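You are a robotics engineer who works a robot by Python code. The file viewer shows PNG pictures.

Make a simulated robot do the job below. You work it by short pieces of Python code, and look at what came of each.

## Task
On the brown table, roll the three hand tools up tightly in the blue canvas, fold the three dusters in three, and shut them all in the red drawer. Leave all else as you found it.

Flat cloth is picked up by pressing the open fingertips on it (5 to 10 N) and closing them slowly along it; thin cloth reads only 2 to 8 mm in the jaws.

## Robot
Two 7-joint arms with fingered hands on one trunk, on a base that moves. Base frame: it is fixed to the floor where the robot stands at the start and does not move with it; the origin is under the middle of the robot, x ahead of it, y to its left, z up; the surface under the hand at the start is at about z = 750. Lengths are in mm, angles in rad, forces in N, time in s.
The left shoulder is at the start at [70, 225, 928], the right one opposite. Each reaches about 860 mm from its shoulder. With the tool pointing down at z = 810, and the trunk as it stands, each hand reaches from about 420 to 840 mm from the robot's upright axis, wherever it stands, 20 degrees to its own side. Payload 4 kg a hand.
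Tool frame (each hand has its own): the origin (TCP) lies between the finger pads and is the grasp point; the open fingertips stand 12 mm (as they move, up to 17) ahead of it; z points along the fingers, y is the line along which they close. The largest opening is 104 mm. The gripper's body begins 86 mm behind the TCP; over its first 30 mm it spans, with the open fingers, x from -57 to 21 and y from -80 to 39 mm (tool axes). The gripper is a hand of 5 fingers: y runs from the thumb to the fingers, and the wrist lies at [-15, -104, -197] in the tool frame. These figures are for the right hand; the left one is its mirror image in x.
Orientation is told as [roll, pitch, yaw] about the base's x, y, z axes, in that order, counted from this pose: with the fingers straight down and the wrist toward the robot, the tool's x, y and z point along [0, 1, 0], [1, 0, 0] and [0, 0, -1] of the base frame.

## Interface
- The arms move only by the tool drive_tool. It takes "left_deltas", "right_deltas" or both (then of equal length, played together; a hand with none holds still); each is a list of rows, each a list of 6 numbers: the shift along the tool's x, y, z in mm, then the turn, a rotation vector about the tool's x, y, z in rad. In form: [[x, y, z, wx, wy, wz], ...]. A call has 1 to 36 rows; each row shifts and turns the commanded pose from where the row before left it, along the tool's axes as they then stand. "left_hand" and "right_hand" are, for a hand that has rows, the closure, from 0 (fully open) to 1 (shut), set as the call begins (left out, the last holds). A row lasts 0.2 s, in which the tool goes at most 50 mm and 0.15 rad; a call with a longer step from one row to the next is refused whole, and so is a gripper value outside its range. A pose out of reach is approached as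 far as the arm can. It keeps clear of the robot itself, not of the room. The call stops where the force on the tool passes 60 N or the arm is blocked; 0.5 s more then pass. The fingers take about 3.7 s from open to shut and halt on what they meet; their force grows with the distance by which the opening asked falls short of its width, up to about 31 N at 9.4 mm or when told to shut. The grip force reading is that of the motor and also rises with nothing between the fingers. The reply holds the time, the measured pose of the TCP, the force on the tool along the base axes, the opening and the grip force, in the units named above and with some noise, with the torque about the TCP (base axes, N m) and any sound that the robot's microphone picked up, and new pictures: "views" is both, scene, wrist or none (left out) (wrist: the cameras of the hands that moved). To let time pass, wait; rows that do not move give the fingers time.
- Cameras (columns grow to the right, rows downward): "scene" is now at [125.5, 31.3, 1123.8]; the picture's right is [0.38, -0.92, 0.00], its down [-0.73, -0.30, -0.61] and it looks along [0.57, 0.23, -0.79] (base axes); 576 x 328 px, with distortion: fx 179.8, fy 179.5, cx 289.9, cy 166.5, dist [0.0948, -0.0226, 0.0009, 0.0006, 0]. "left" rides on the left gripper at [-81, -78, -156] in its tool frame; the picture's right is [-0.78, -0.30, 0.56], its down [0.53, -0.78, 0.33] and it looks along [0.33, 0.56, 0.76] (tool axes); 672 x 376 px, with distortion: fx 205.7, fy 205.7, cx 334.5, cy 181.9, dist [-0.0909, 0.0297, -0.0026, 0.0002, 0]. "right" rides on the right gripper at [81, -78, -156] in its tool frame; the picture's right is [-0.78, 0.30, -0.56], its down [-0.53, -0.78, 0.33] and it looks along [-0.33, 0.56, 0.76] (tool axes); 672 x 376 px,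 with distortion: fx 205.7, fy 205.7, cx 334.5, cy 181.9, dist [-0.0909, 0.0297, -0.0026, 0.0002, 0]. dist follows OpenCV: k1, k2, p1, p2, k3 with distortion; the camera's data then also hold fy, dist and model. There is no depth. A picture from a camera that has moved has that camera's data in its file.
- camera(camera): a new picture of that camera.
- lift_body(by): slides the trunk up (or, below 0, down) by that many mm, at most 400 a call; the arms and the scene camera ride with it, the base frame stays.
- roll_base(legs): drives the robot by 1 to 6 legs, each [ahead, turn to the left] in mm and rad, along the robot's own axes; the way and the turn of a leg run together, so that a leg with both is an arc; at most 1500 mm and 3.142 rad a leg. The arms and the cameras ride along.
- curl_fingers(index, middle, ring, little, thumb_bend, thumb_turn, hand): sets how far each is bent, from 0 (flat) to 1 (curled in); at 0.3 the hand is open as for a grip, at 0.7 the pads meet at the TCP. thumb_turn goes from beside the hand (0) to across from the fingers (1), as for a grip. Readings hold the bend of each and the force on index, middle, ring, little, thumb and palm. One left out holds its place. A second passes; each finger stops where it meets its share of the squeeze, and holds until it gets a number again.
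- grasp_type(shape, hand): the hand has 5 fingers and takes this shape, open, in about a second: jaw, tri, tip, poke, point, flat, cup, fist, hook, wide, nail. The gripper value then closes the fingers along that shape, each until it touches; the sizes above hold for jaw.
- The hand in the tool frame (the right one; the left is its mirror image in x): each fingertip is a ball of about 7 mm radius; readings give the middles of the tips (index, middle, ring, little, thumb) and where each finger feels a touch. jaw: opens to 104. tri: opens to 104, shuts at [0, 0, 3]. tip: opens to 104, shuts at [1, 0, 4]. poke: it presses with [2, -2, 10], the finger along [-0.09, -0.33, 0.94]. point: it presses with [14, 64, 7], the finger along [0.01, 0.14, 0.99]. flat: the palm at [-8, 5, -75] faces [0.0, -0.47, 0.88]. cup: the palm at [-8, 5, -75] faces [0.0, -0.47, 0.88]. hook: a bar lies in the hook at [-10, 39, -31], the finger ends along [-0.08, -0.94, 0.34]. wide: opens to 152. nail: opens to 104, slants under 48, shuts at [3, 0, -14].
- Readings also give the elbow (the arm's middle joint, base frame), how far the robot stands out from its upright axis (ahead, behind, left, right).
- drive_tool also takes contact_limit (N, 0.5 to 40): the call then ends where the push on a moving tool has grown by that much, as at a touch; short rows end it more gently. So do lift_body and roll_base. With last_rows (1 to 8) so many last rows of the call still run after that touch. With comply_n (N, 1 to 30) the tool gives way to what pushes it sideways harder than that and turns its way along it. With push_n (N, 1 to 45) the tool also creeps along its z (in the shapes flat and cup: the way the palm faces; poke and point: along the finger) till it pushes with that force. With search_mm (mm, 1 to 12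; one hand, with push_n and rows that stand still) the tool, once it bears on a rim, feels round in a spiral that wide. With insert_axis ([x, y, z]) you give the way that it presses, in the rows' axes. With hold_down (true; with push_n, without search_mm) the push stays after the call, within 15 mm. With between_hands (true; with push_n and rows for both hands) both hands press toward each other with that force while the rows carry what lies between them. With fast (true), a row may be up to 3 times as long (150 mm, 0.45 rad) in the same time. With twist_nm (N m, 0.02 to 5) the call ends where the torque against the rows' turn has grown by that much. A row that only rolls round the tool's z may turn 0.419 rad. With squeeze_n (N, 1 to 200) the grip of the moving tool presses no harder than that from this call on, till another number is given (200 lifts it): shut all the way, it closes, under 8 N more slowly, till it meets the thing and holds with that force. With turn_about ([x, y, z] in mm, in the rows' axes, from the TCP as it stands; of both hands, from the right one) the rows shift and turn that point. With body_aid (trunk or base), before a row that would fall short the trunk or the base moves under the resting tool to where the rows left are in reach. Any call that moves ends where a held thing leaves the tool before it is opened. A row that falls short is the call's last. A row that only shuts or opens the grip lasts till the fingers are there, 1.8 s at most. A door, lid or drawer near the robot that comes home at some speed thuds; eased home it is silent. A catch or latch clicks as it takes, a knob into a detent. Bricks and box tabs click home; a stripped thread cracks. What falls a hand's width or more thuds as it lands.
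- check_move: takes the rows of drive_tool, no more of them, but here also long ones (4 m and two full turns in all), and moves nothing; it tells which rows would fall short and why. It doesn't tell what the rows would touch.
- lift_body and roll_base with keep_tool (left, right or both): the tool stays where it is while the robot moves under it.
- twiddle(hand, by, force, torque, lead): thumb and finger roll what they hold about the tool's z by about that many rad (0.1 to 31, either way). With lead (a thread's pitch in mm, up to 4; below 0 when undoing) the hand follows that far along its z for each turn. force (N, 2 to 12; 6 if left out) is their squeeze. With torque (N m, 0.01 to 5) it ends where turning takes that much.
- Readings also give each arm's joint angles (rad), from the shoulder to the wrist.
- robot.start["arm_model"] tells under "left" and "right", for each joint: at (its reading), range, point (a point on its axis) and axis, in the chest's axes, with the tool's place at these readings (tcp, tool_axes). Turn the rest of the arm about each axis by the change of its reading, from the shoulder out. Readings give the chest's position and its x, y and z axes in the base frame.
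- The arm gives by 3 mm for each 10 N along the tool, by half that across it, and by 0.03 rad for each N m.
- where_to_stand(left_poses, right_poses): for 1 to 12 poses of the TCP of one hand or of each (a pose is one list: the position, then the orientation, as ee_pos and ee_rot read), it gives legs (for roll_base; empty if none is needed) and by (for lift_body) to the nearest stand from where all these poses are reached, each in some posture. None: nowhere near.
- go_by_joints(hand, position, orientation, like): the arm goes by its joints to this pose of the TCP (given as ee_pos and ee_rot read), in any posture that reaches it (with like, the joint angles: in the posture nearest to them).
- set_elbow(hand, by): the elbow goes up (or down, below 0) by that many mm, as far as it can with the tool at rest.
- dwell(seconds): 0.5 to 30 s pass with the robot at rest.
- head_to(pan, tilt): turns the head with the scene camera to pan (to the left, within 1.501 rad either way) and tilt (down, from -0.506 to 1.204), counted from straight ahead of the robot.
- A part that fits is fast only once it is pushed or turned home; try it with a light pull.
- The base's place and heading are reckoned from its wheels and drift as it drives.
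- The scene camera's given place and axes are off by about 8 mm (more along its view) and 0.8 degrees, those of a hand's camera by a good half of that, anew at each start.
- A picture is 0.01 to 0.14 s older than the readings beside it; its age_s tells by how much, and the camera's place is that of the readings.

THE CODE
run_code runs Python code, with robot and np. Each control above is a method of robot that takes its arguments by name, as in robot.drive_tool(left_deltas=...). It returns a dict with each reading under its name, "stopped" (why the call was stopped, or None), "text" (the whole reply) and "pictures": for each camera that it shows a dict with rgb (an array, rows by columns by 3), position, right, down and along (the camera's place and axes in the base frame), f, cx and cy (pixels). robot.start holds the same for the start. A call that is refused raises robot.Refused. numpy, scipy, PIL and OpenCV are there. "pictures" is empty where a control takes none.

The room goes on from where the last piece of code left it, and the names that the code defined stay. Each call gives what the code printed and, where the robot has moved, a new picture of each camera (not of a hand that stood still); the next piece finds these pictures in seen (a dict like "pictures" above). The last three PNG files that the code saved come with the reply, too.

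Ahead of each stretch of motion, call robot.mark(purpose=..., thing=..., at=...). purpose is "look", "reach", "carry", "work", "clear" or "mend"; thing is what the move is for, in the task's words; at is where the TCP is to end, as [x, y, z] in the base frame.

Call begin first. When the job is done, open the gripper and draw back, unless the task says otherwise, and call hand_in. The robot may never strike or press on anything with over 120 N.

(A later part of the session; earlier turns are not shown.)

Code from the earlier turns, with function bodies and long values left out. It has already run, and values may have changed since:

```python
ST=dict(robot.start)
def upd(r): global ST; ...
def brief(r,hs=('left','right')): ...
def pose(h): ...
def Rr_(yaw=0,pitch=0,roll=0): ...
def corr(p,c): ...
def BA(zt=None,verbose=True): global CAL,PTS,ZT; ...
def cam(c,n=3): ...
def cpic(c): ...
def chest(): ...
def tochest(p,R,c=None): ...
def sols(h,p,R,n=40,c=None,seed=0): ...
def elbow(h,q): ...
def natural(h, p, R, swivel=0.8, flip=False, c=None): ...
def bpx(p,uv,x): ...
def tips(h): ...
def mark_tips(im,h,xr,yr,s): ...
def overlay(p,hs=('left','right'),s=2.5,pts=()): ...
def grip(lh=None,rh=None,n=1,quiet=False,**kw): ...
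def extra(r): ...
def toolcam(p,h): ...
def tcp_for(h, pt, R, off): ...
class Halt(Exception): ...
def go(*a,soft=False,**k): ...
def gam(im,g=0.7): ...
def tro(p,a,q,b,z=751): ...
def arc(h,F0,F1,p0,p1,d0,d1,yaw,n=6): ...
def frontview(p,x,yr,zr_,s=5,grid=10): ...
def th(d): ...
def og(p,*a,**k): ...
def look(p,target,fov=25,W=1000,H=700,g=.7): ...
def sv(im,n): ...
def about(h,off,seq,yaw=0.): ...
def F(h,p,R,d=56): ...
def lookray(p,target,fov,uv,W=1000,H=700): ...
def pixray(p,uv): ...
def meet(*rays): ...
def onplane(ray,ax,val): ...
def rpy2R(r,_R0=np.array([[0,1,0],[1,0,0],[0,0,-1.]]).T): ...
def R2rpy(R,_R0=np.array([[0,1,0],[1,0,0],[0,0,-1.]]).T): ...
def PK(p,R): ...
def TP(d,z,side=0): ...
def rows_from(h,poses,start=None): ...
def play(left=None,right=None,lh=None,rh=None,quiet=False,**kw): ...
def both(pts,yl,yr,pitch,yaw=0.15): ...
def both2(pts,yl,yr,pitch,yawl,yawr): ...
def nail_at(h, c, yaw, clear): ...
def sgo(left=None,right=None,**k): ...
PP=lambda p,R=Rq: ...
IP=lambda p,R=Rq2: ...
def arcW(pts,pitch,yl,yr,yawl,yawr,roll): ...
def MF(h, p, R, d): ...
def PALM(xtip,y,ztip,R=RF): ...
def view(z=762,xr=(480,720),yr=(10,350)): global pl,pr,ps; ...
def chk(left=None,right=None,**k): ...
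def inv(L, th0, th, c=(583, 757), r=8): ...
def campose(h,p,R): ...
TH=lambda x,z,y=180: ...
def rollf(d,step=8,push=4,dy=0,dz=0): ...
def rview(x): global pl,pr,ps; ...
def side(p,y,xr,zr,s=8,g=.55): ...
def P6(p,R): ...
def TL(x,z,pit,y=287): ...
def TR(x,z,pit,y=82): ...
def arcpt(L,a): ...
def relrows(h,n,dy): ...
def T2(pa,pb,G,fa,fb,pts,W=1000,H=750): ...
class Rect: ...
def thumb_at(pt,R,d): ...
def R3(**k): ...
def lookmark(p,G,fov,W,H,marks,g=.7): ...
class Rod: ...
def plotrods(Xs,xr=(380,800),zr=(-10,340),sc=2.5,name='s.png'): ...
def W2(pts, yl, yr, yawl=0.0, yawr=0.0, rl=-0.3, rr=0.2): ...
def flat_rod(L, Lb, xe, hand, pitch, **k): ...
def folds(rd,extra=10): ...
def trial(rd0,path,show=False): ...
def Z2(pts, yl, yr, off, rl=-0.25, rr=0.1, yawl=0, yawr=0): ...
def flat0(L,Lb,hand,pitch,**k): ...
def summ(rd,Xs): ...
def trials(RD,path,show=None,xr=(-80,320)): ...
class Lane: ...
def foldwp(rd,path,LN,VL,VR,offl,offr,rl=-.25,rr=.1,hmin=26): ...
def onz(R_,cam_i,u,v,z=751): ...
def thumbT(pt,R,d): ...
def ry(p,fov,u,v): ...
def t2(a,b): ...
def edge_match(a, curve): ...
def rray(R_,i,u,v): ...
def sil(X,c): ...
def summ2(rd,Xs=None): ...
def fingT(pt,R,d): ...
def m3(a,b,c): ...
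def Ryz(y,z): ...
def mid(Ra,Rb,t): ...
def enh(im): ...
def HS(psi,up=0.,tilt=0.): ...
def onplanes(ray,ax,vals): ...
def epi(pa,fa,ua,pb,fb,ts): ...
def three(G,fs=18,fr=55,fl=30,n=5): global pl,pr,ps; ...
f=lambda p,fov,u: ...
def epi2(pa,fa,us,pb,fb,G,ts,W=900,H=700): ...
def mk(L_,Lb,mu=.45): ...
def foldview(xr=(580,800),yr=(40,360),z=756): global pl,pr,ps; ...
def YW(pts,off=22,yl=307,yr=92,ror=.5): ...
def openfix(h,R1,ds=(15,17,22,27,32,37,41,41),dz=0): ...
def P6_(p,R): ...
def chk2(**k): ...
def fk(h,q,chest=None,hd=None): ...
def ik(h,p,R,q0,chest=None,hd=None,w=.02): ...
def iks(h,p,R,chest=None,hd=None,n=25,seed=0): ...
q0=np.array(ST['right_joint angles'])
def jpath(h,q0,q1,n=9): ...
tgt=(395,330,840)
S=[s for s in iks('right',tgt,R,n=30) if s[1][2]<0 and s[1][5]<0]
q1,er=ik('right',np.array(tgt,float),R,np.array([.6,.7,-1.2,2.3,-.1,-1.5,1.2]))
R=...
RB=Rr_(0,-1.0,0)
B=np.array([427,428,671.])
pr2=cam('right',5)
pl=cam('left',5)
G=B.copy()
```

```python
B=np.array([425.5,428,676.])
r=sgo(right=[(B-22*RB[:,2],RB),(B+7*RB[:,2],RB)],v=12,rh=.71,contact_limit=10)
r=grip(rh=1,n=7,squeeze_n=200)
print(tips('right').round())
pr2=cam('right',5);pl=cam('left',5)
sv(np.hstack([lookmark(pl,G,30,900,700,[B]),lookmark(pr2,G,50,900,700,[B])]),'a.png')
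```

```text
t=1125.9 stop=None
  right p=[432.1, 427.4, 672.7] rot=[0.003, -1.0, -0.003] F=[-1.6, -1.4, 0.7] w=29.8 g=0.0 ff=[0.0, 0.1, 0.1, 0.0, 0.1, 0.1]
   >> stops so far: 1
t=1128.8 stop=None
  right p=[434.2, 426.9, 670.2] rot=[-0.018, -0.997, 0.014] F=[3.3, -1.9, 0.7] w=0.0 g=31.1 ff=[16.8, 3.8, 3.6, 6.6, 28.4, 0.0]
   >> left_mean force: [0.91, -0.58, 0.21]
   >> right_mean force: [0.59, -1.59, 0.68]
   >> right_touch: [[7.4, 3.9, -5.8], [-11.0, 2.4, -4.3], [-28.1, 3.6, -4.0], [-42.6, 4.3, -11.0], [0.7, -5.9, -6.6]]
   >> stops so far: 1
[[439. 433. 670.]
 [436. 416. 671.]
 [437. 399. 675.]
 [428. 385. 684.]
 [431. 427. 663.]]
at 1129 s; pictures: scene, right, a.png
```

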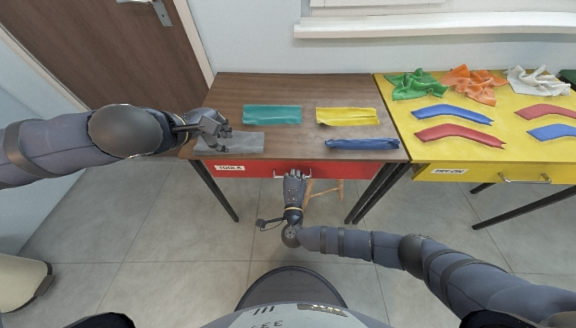

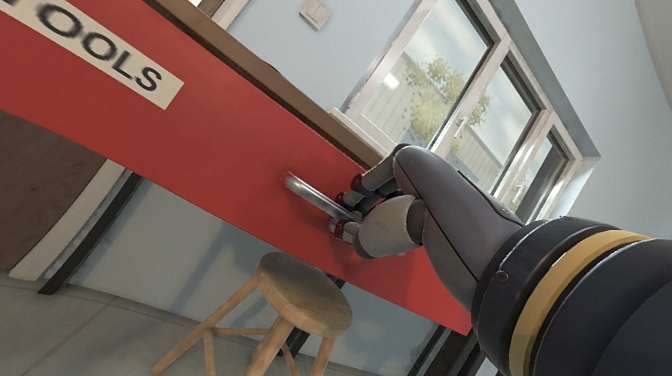

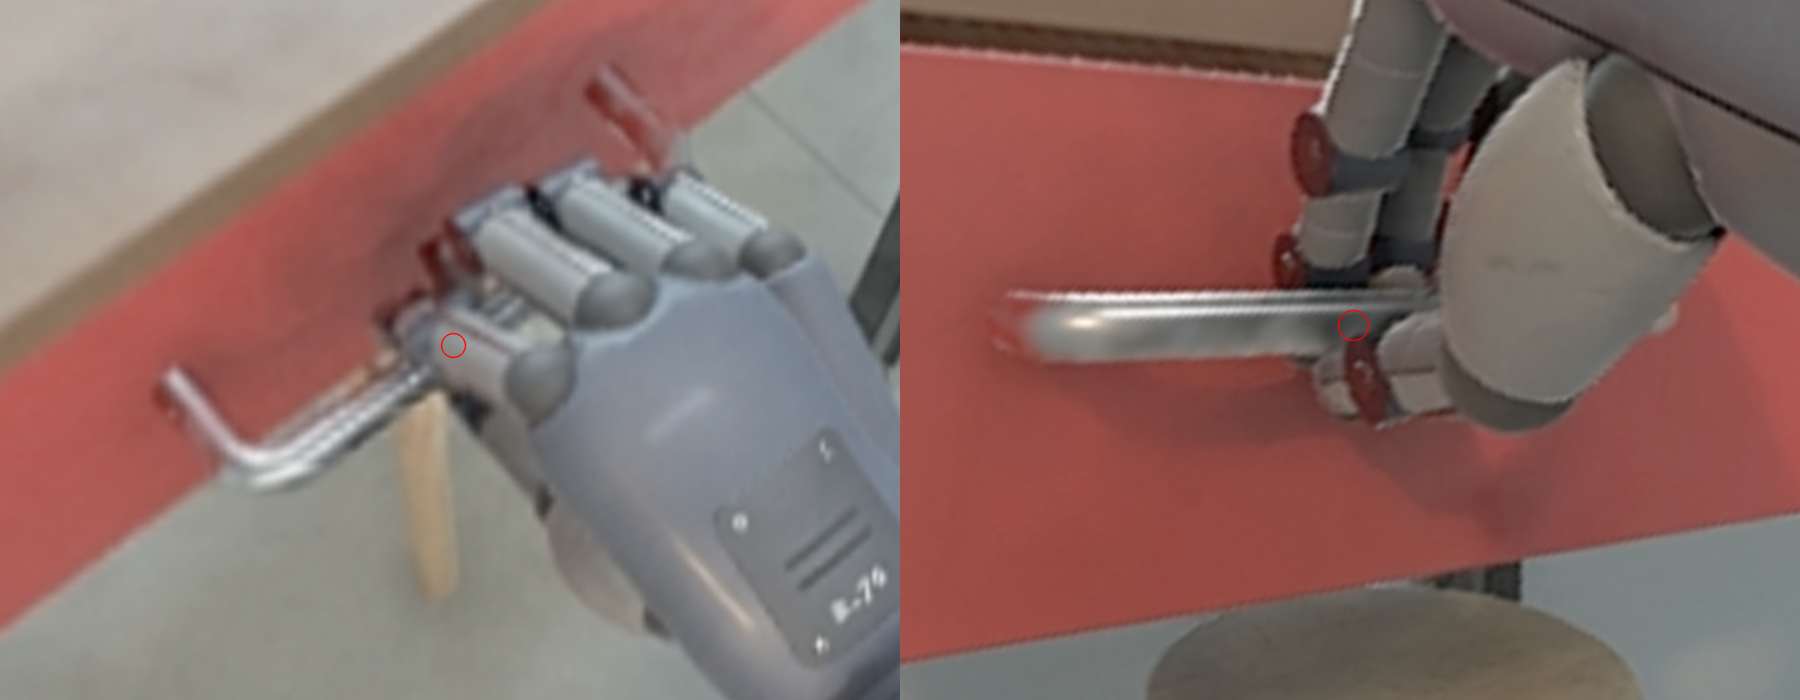

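```python
robot.mark(purpose='work',thing='red drawer',at=[150,427,671])
p,R=pose('right')
r=go(right=[(p+[-25,0,0],R)],v=5,comply_n=8,soft=True)
if not r['stopped']:
    p,R=pose('right')
    r=go(right=[(p+[-135,0,0],R)],v=14,comply_n=8,soft=True)
print(ST['right_elbow'])
ps=cam('scene',5);pl=cam('left',5)
sv(np.hstack([look(ps,(380,420,650),80,900,600),look(pl,(380,420,650),100,900,600)]),'a.png')
```

```text
t=1130.6 stop=None
  right p=[409.3, 426.9, 669.7] rot=[-0.021, -0.997, 0.016] F=[4.1, -3.5, 0.4] w=0.3 g=31.1 ff=[17.2, 4.3, 3.1, 6.9, 29.2, 0.0]
   >> right_touch: [[6.9, 3.8, -6.2], [-10.2, 1.8, -4.0], [-27.4, 3.5, -5.4], [-42.4, 5.3, -11.2], [0.4, -6.3, -7.9]]
   >> stops so far: 1
t=1133.4 stop=None
  right p=[273.1, 427.0, 669.5] rot=[-0.021, -0.998, 0.017] F=[3.6, -1.0, 1.5] w=0.3 g=31.3 ff=[17.5, 4.3, 3.1, 7.3, 28.9, 0.0]
   >> right_touch: [[7.2, 4.0, -6.3], [-10.0, 1.9, -3.9], [-27.1, 2.7, -4.6], [-42.5, 4.4, -10.7], [0.8, -4.9, -7.4]]
   >> stops so far: 1
[68.0, 109.0, 756.0]
at 1133 s; pictures: scene, right, a.png
```

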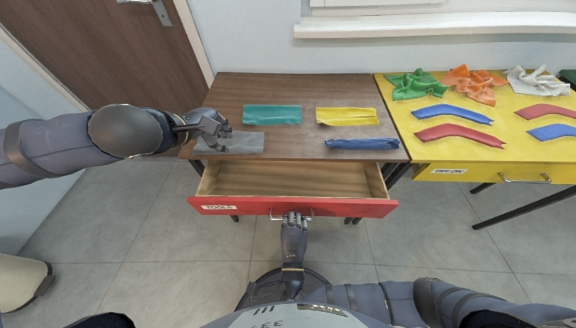

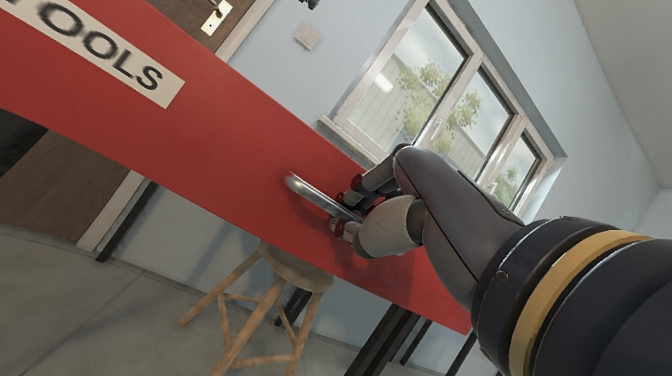

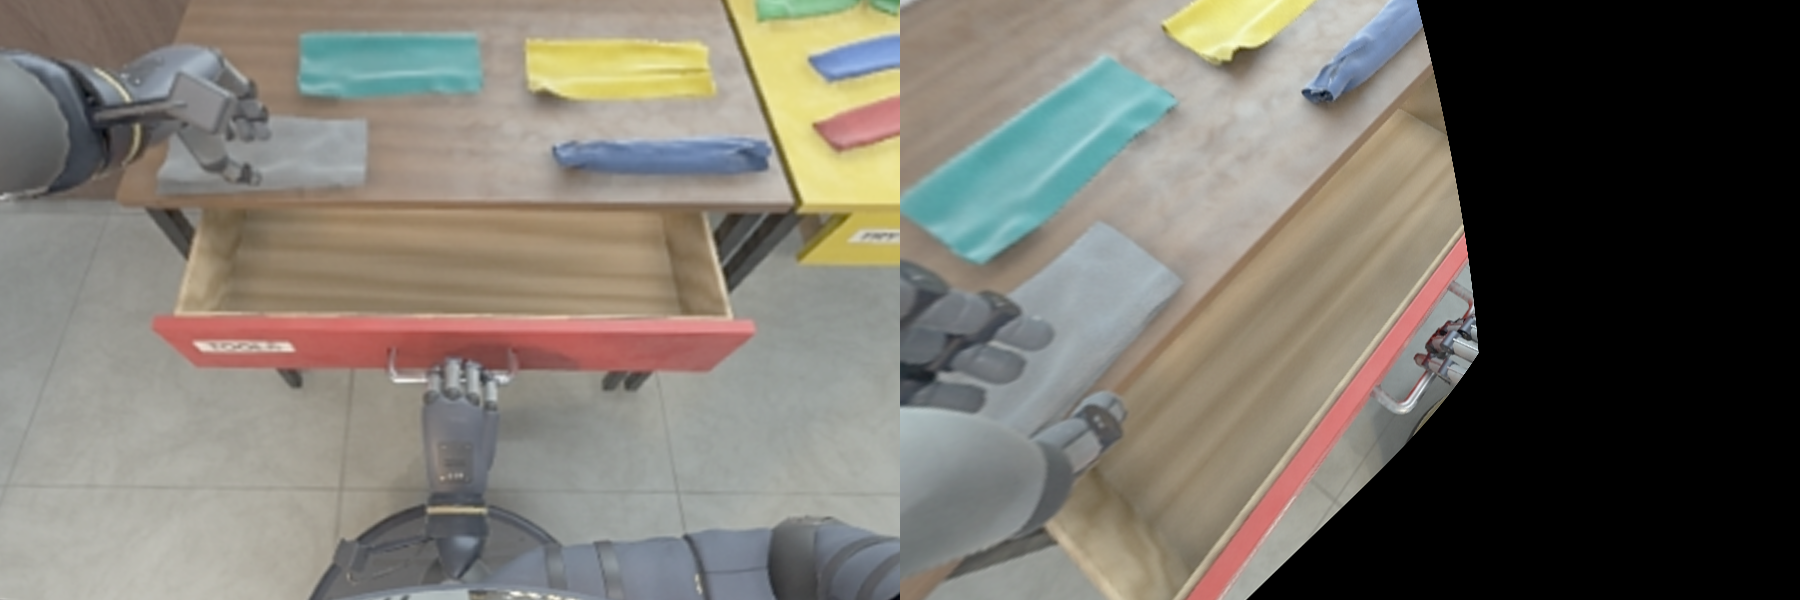

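```python
p,R=pose('right')
print(chk2(right=[((168,p[1],p[2]),R),(np.array((168,p[1],p[2]))-32*R[:,2],R)]))
r=go(right=[((168,p[1],p[2]),R)],v=8,contact_limit=12,soft=True)
print(ST['right_elbow'])
ps=cam('scene',5);pl=cam('left',5)
sv(np.hstack([look(ps,(380,420,650),80,900,700),look(pl,(380,420,650),100,900,700)]),'a.png')
```

```text
5 every row is in reach
t=1138.1 stop=None
  right p=[169.3, 427.0, 669.5] rot=[-0.021, -0.998, 0.017] F=[3.2, -3.1, 0.7] w=0.3 g=31.0 ff=[17.3, 4.4, 3.0, 7.1, 29.0, 0.1]
   >> right_touch: [[7.3, 5.8, -5.3], [-10.3, 1.6, -3.7], [-27.4, 4.1, -5.7], [-43.1, 5.4, -10.9], [1.4, -5.4, -6.3]]
   >> stops so far: 1
[-14.0, 110.0, 749.0]
at 1138 s; pictures: scene, right, a.png
```

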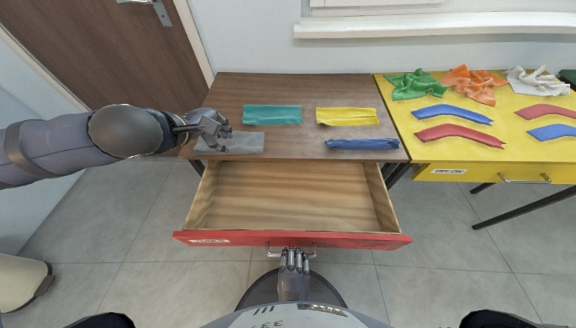

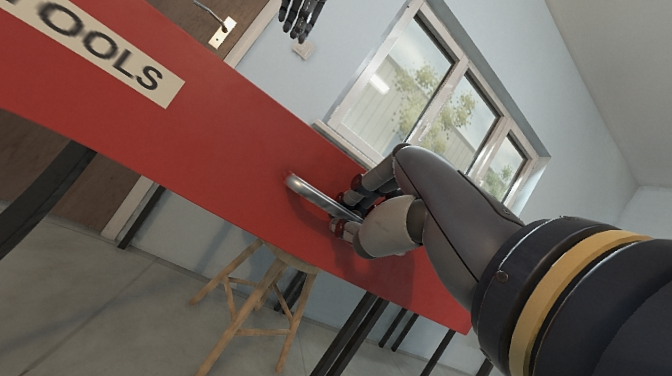

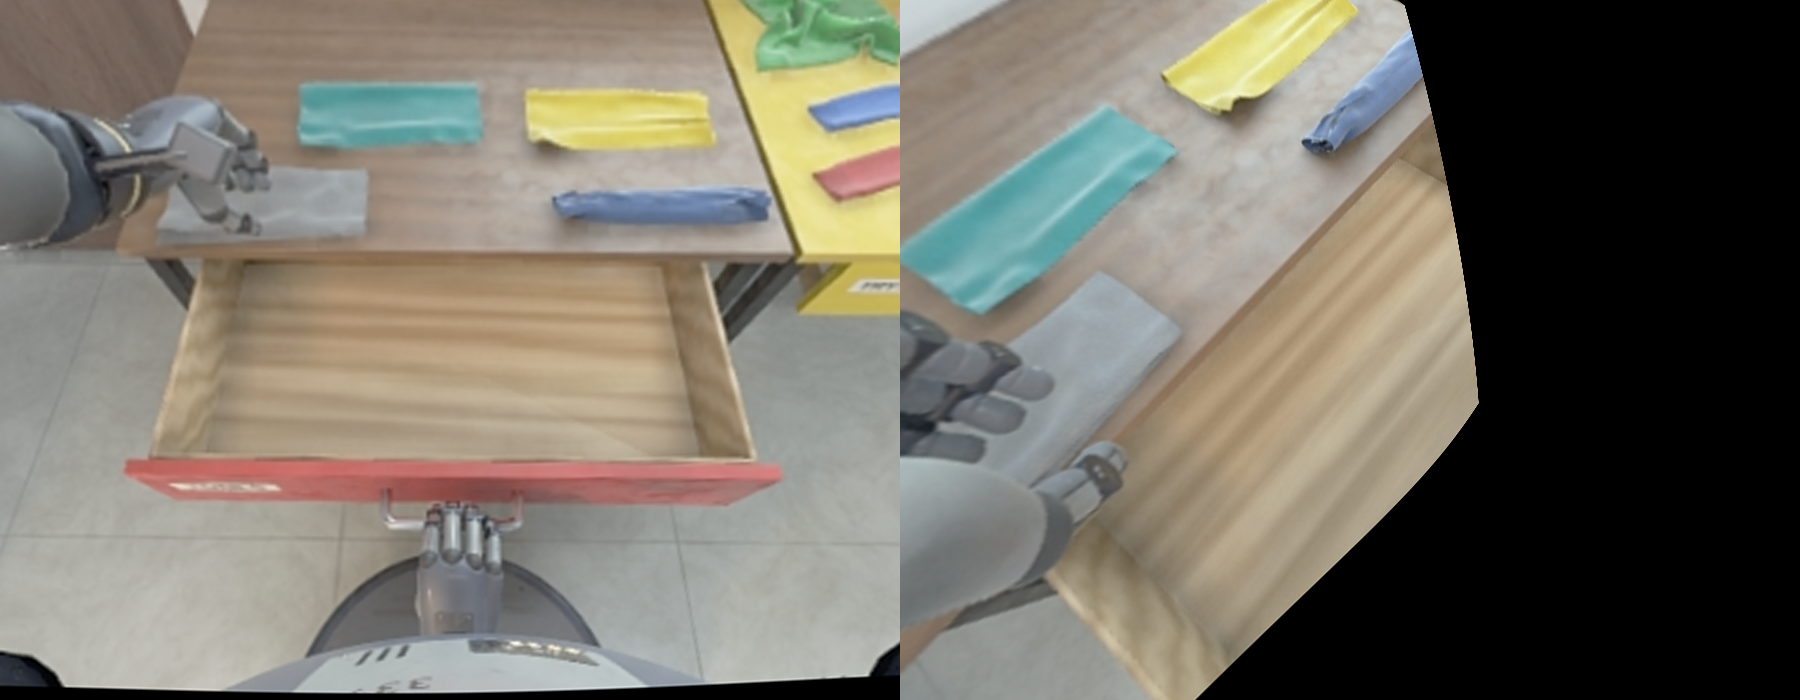

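```python
robot.mark(purpose='work',thing='red drawer',at=[70,427,670])
r=upd(robot.roll_base(legs=[[-100,0.016]],contact_limit=12));brief(r);extra(r);print(r['robot x, y, heading'])
ps=cam('scene',5);pl=cam('left',5)
sv(np.hstack([look(ps,(330,420,650),80,900,700),look(pl,(380,420,650),100,900,700)]),'a.png')
```

```text
t=1140.8 stop=stopped in leg 1: the force on the tool changed by as much as was asked; the commanded pose now lies on the row's line, as far along as the tool got
  left p=[354.1, 596.4, 900.0] rot=[-0.197, -0.206, 0.009] F=[2.1, -0.1, 0.2] w=25.4 g=0.2 ff=[0.0, 0.0, 0.0, 0.0, 0.1, 0.0]
  right p=[136.6, 427.3, 666.9] rot=[-0.044, -0.997, 0.044] F=[2.0, -3.8, -0.7] w=0.0 g=31.1 ff=[13.9, 0.0, 1.2, 5.5, 29.6, 0.1]
   >> right_touch: [[6.8, 7.0, -11.6], -, [-27.9, 4.3, -8.3], [-43.1, 6.0, -12.3], [-0.6, -3.3, -7.3]]
   >> stops so far: 1
[-114.2, 410.3, 0.031]
at 1141 s; pictures: scene, right, left, a.png
```

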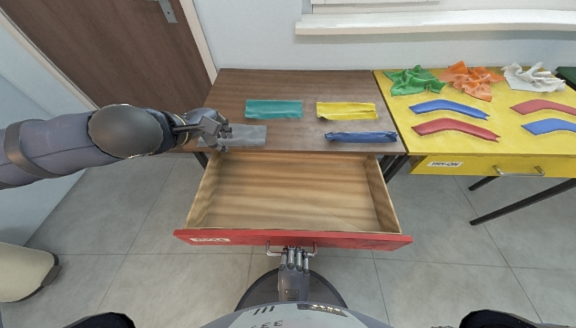

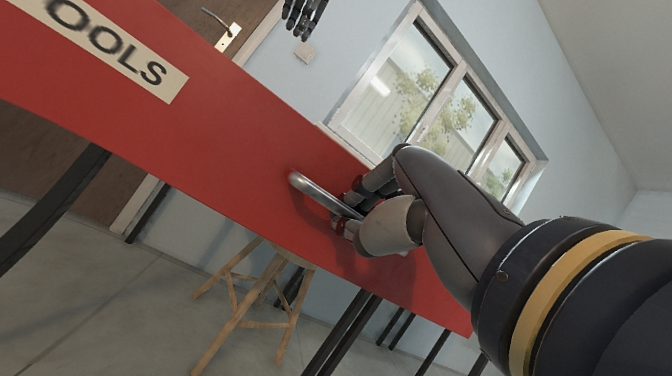

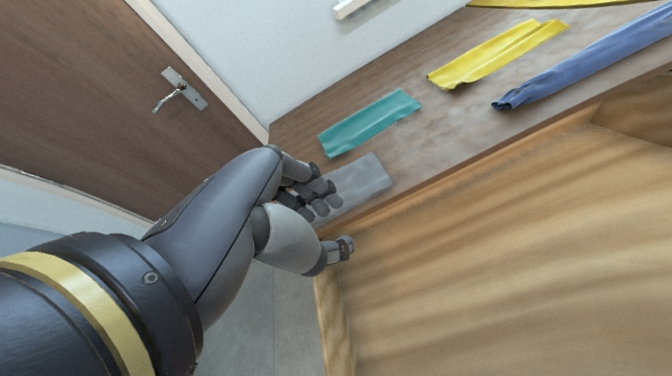

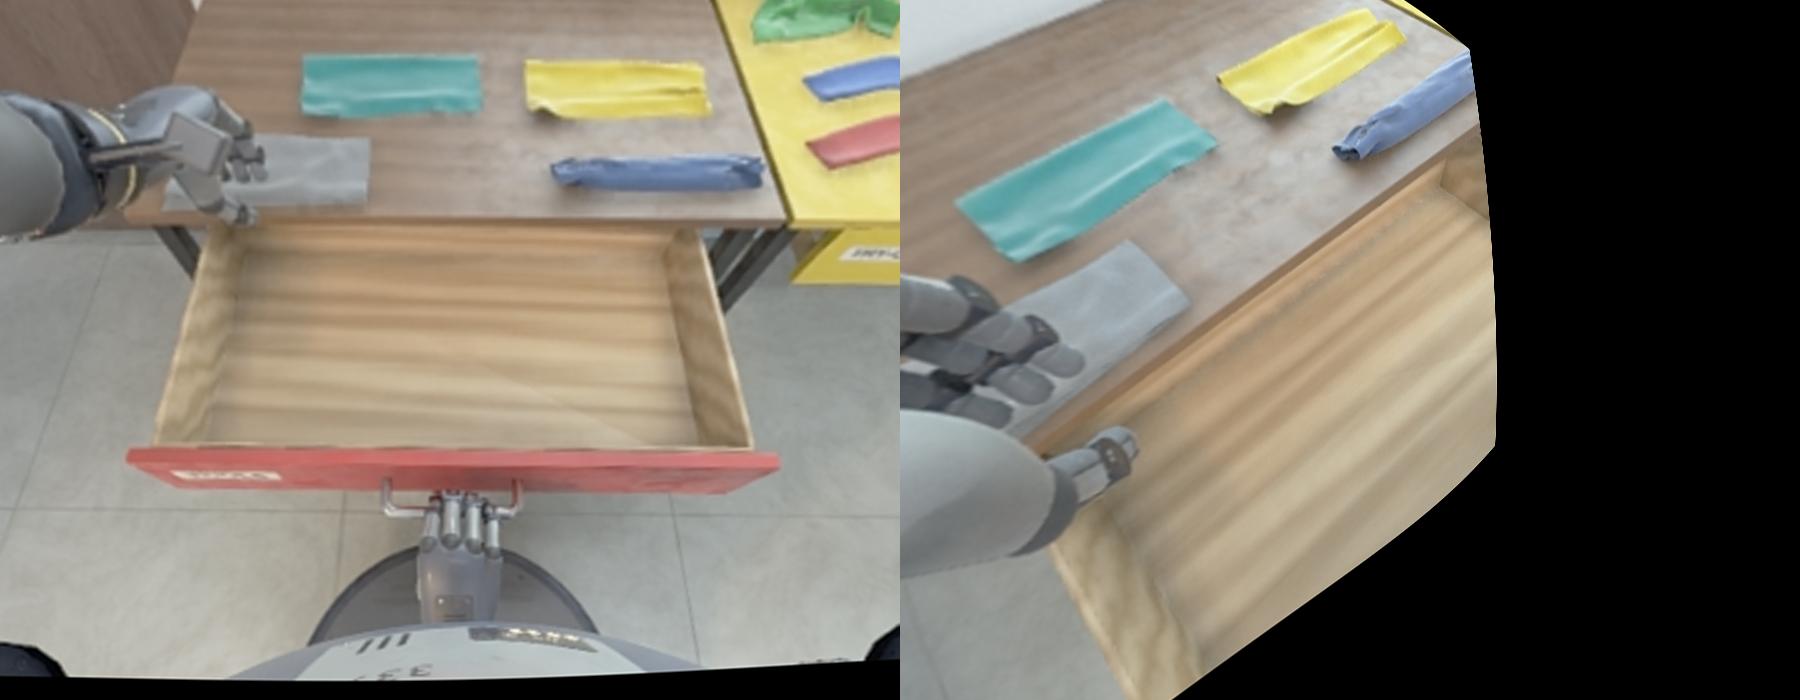

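```python
ps=cam('scene',10);pl=cam('left',10)
G=np.array([480,130,660.])
sv(np.hstack([enh(look(ps,G,30,800,700)),enh(look(pl,G,30,800,700))]),'a.png')
G2=np.array([420,710,660.])
sv(np.hstack([enh(look(ps,G2,35,800,700)),enh(look(pl,G2,60,800,700))]),'b.png')
sv(og(ps,(130,480),(60,790),722,2,20),'c.png')
```

```text
at 1141 s; pictures: a.png, b.png, c.png
```

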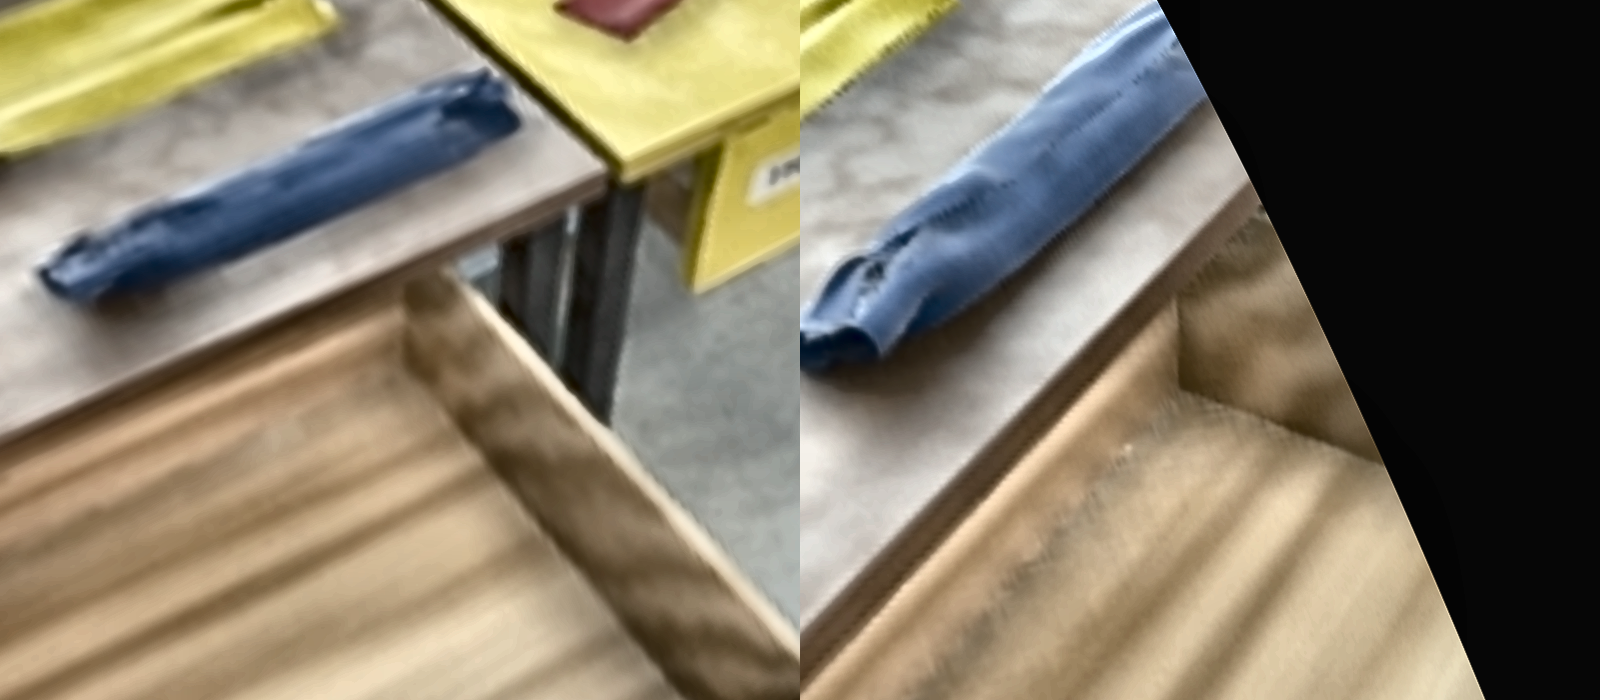

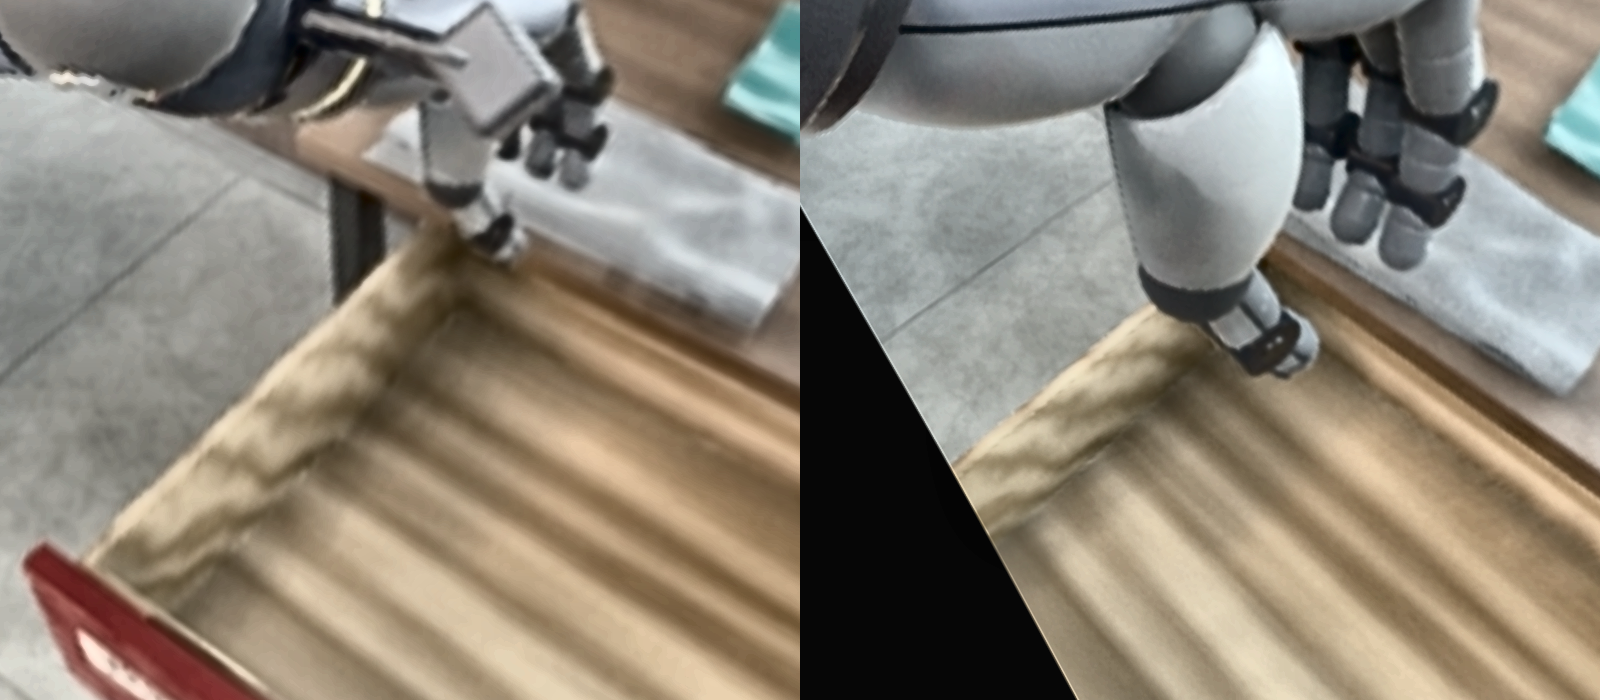

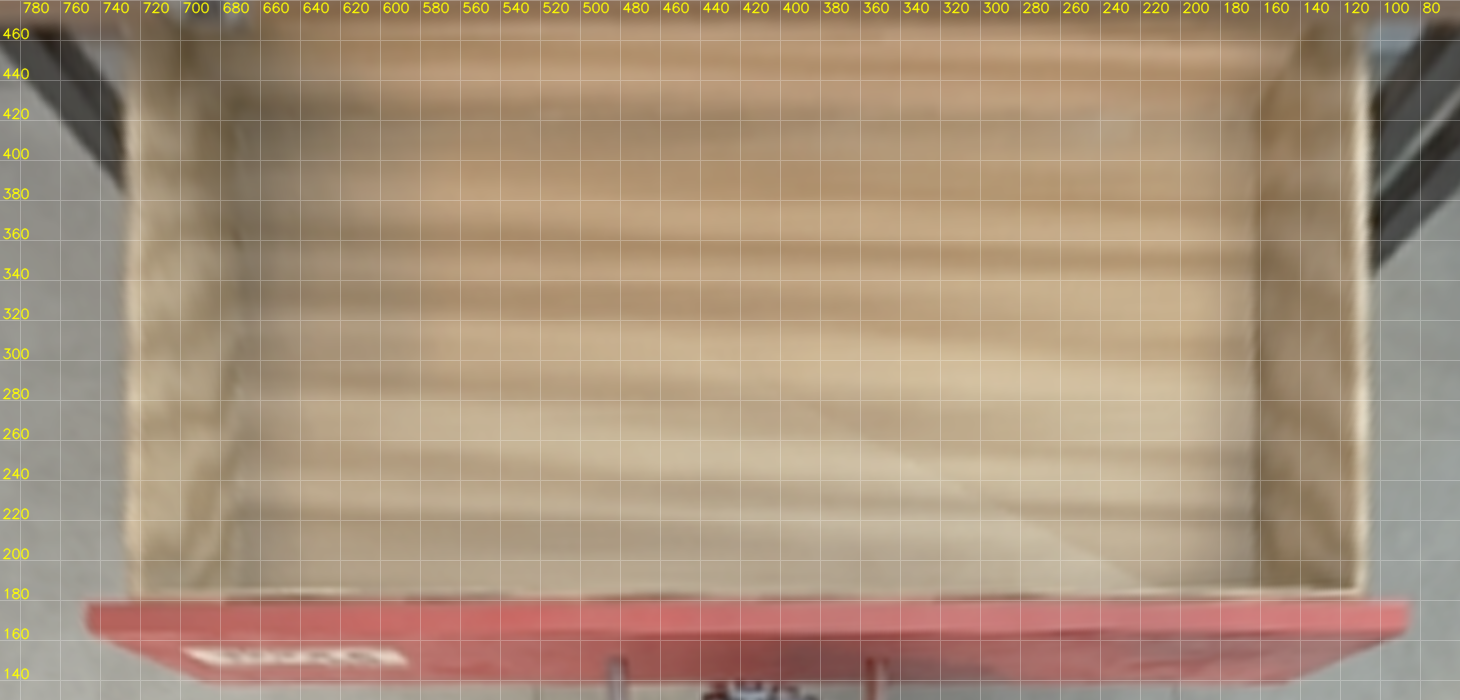

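```python
o=T2(ps,pl,G,30,30,{'backR':((402,362),(378,392))},800,700)
print('backL',[onplane(lookray(ps,G2,35,(455,305),800,700),2,z) for z in(610,620,630)])
print('backR',[onplane(lookray(pl,G,30,(378,392),800,700),2,z) for z in(610,620,630)])
sv(np.hstack([enh(og(ps,(150,530),(90,750),620,1.4,20)),enh(og(pl,(150,530),(90,750),620,1.4,20))]),'c.png')
p,R=pose('right')
W=[(p-28*R[:,2],R),((112,340,735),Rr_(.2,-.8,0)),((135,260,800),Rr_(.3,-.5,0)),((260,200,830),Rr_(.1,-.2,0)),((440,120,840),Rr_(0,-.1,0))]
for n in range(1,6): print(chk2(right=W[:n]))
```

```text
backR [500.3 115.4 619.5] [1.8, 1.8]
backL [array([507.3, 728.1, 610. ]), array([499.9, 723.3, 620. ]), array([492.4, 718.5, 630. ])]
backR [array([503.9, 107.6, 610. ]), array([498.1, 117.5, 620. ]), array([492.2, 127.5, 630. ])]
1 every row is in reach
5 every row is in reach
9 right hand would fall short: row 7, 8, 9 (row 7: joint 4 at its end (1 is at the shoulder); short by 28.0 mm and 0.087 rad; the last pose is in reach with the trunk moved by 100.0 mm
14 right hand would fall short: row 7, 8, 9, 10, 11, 12, 13, 14 (row 7: joint 4 at its end (1 is at the shoulder); short by 25.0 mm and 0.07 rad; the last pose is in reach with the trunk moved by 150.0 mm
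20 right hand would fall short: row 7, 8, 9, 10, 11, 12, 13, 14, 15, 16, 17, 18, 19, 20 (row 7: joint 4 at its end (1 is at the shoulder); short by 31.0 mm and 0.087 rad; another posture of the arm reaches the las
at 1141 s; pictures: scene, c.png
```

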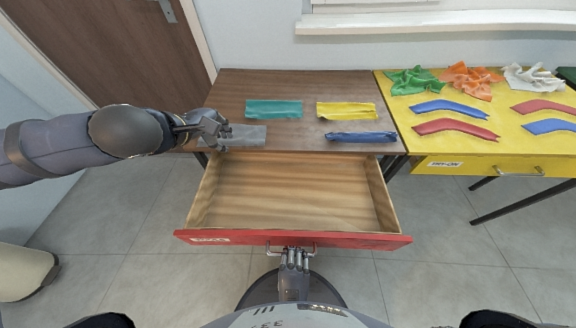

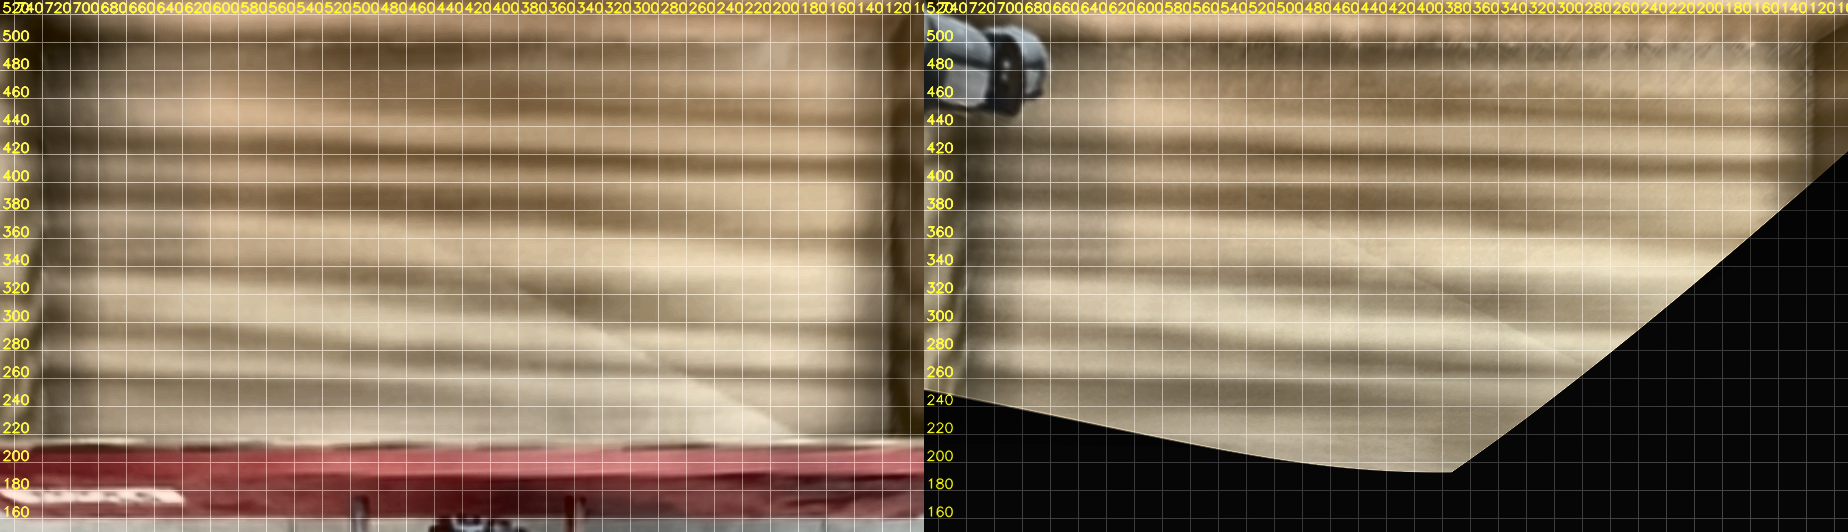

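```python
robot.mark(purpose='clear',thing='red drawer',at=[112,340,815])
r=grip(rh=.71,n=5)
p,R=pose('right')
r=sgo(right=[(p-30*R[:,2],R),((110,350,730),Rr_(.2,-.85,0))],v=18,soft=True)
r=upd(robot.lift_body(by=70));brief(r);print(r['right_elbow'],r['left_elbow'],r['chest position'])
ps=cam('scene',8);pl=cam('left',5);pr=cam('right',5)
sv(og(ps,(130,800),(20,830),752,1.6,20),'a.png')
```

```text
t=1142.9 stop=None
  right p=[135.9, 426.6, 667.8] rot=[-0.031, -0.998, 0.033] F=[-1.7, -2.6, -0.7] w=30.4 g=0.0 ff=[0.0, 0.0, 0.1, 0.0, 0.1, 0.0]
   >> left_mean force: [1.93, -0.01, 0.04]
   >> right_mean force: [-0.46, -2.61, -0.84]
   >> stops so far: 1
t=1145.6 stop=None
  right p=[110.2, 349.4, 730.6] rot=[0.0, -0.85, 0.196] F=[-1.2, -2.0, -0.1] w=30.4 g=0.1 ff=[0.0, 0.1, 0.0, 0.0, 0.1, 0.0]
   >> stops so far: 1
t=1147.0 stop=None
  left p=[354.3, 596.6, 969.8] rot=[-0.197, -0.206, 0.009] F=[1.8, 0.7, 0.2] w=25.4 g=0.0 ff=[0.1, 0.0, 0.1, 0.1, 0.0, 0.0]
  right p=[109.9, 350.3, 799.6] rot=[0.0, -0.852, 0.194] F=[-3.1, -1.6, -0.9] w=30.4 g=0.1 ff=[0.1, 0.0, 0.1, 0.0, 0.0, 0.0]
[-38.0, -10.0, 874.0] [90.0, 934.0, 1121.0] [-111.4, 407.5, 1141.2]
at 1147 s; pictures: scene, right, left, a.png
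```

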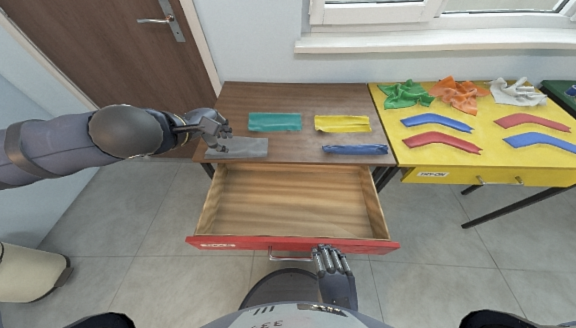

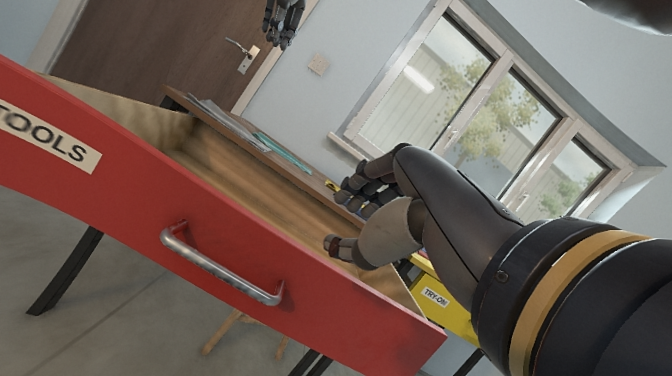

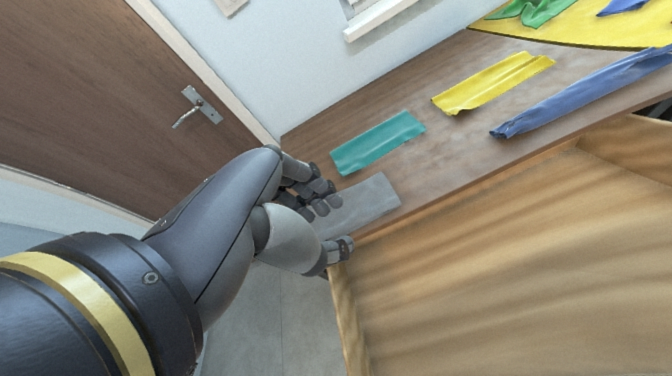

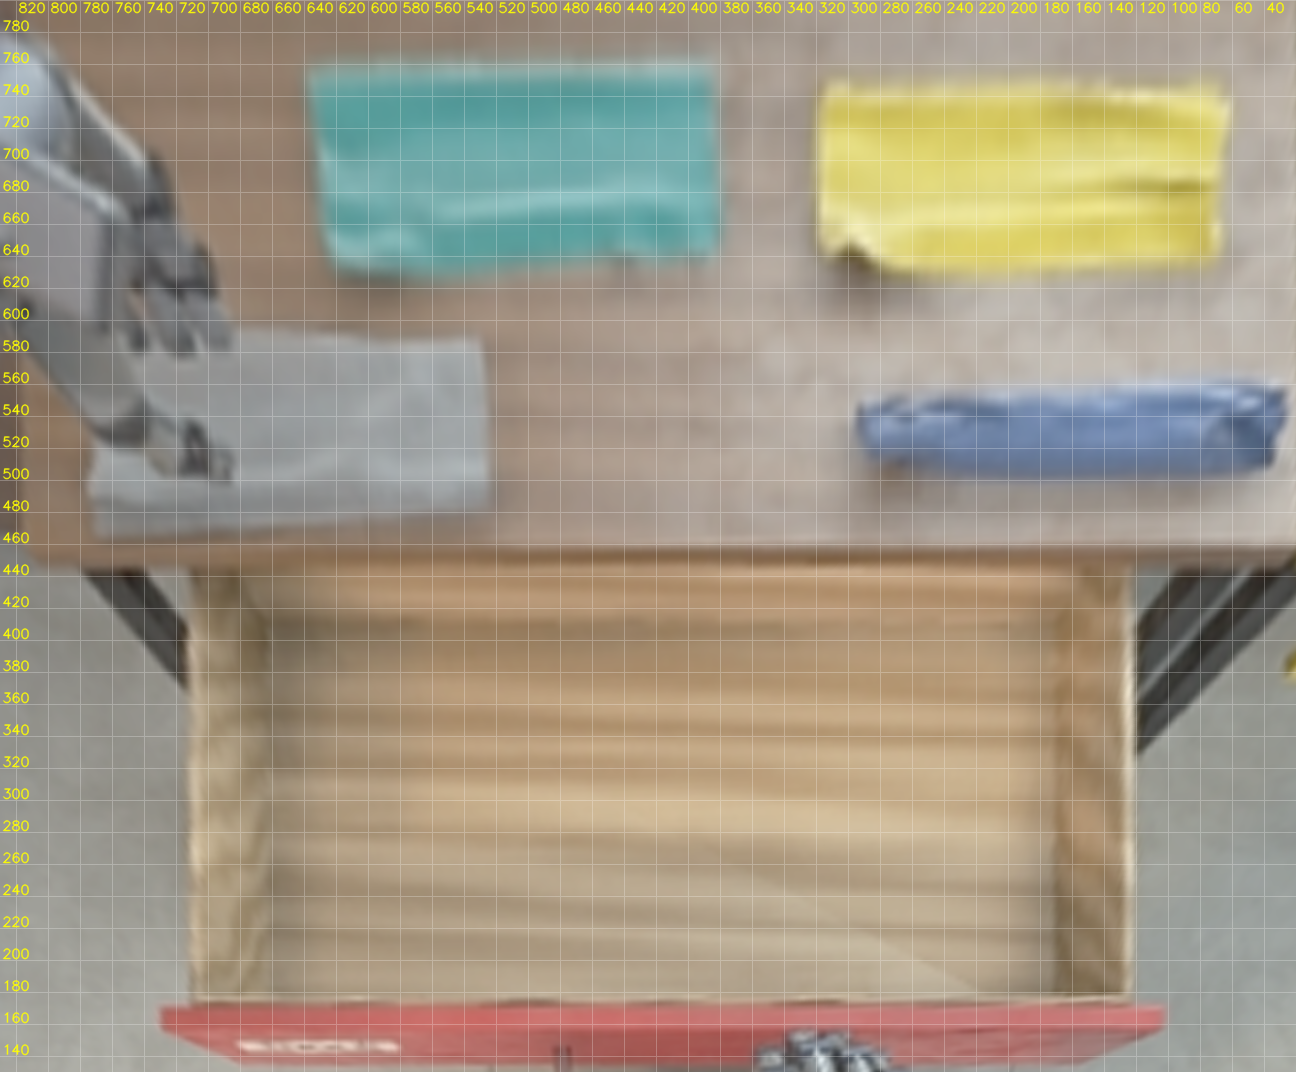

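```python
RLg=Rr_(0,-.52,0);RRg=Rr_(.15,-.52,0)
dL,dR=66,76
hl=fingT((503-55,747,805),RLg,dL);hr=fingT((512-55,555,805),RRg,dR)
kw=dict(left=[((380,690,900),Rr_(0,-.35,-.1)),(hl,RLg)],right=[((250,420,800),Rr_(.2,-.75,0)),(hr,RRg)])
print(chk2(**kw))
robot.mark(purpose='reach',thing='grey duster',at=[float(a) for a in hr+[55,0,-45]])
r=sgo(**kw,lh=1-(dL-15)/104,rh=1-(dR-15)/104,v=35)
r=upd(robot.roll_base(legs=[[55,0]]));brief(r);print(r['robot x, y, heading'],r['left_elbow'],r['right_elbow'])
print(tips('left').round(),tips('right').round())
ps=cam('scene',5);pl=cam('left',5);pr=cam('right',5)
sv(np.vstack([og(pl,(430,620),(490,810),752,3,20),og(pr,(430,620),(490,810),752,3,20)]),'a.png')
G=np.array([490,650,760.]);sv(np.hstack([look(pl,G,90,900,600),look(pr,G,90,900,600)]),'b.png')
```

```text
11 every row is in reach
t=1150.1 stop=None
  left p=[416.7, 746.1, 792.4] rot=[0.0, -0.522, 0.0] F=[0.3, 0.9, 0.5] w=49.9 g=0.0 ff=[0.0, 0.0, 0.0, 0.1, 0.0, 0.0]
  right p=[421.7, 551.7, 789.6] rot=[-0.002, -0.52, 0.157] F=[-0.9, -4.3, -1.5] w=61.1 g=0.0 ff=[0.0, 0.1, 0.1, 0.0, 0.0, 0.0]
   >> stops so far: 1
t=1151.7 stop=None
  left p=[470.4, 748.0, 793.2] rot=[0.0, -0.524, 0.0] F=[1.6, 0.2, 1.0] w=49.9 g=0.1 ff=[0.0, 0.1, 0.1, 0.0, 0.0, 0.1]
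  right p=[474.5, 552.4, 790.5] rot=[-0.002, -0.52, 0.155] F=[0.6, -1.0, -2.5] w=61.1 g=0.1 ff=[0.0, 0.0, 0.1, 0.0, 0.0, 0.0]
[-60.6, 412.9, 0.033] [85.0, 948.0, 1065.0] [201.0, 214.0, 866.0]
[[500. 742. 807.]
 [500. 759. 806.]
 [499. 776. 810.]
 [495. 790. 821.]
 [444. 748. 774.]] [[507. 564. 806.]
 [511. 547. 806.]
 [511. 530. 809.]
 [510. 514. 822.]
 [443. 547. 769.]]
at 1152 s; pictures: scene, right, left, a.png, b.png
```

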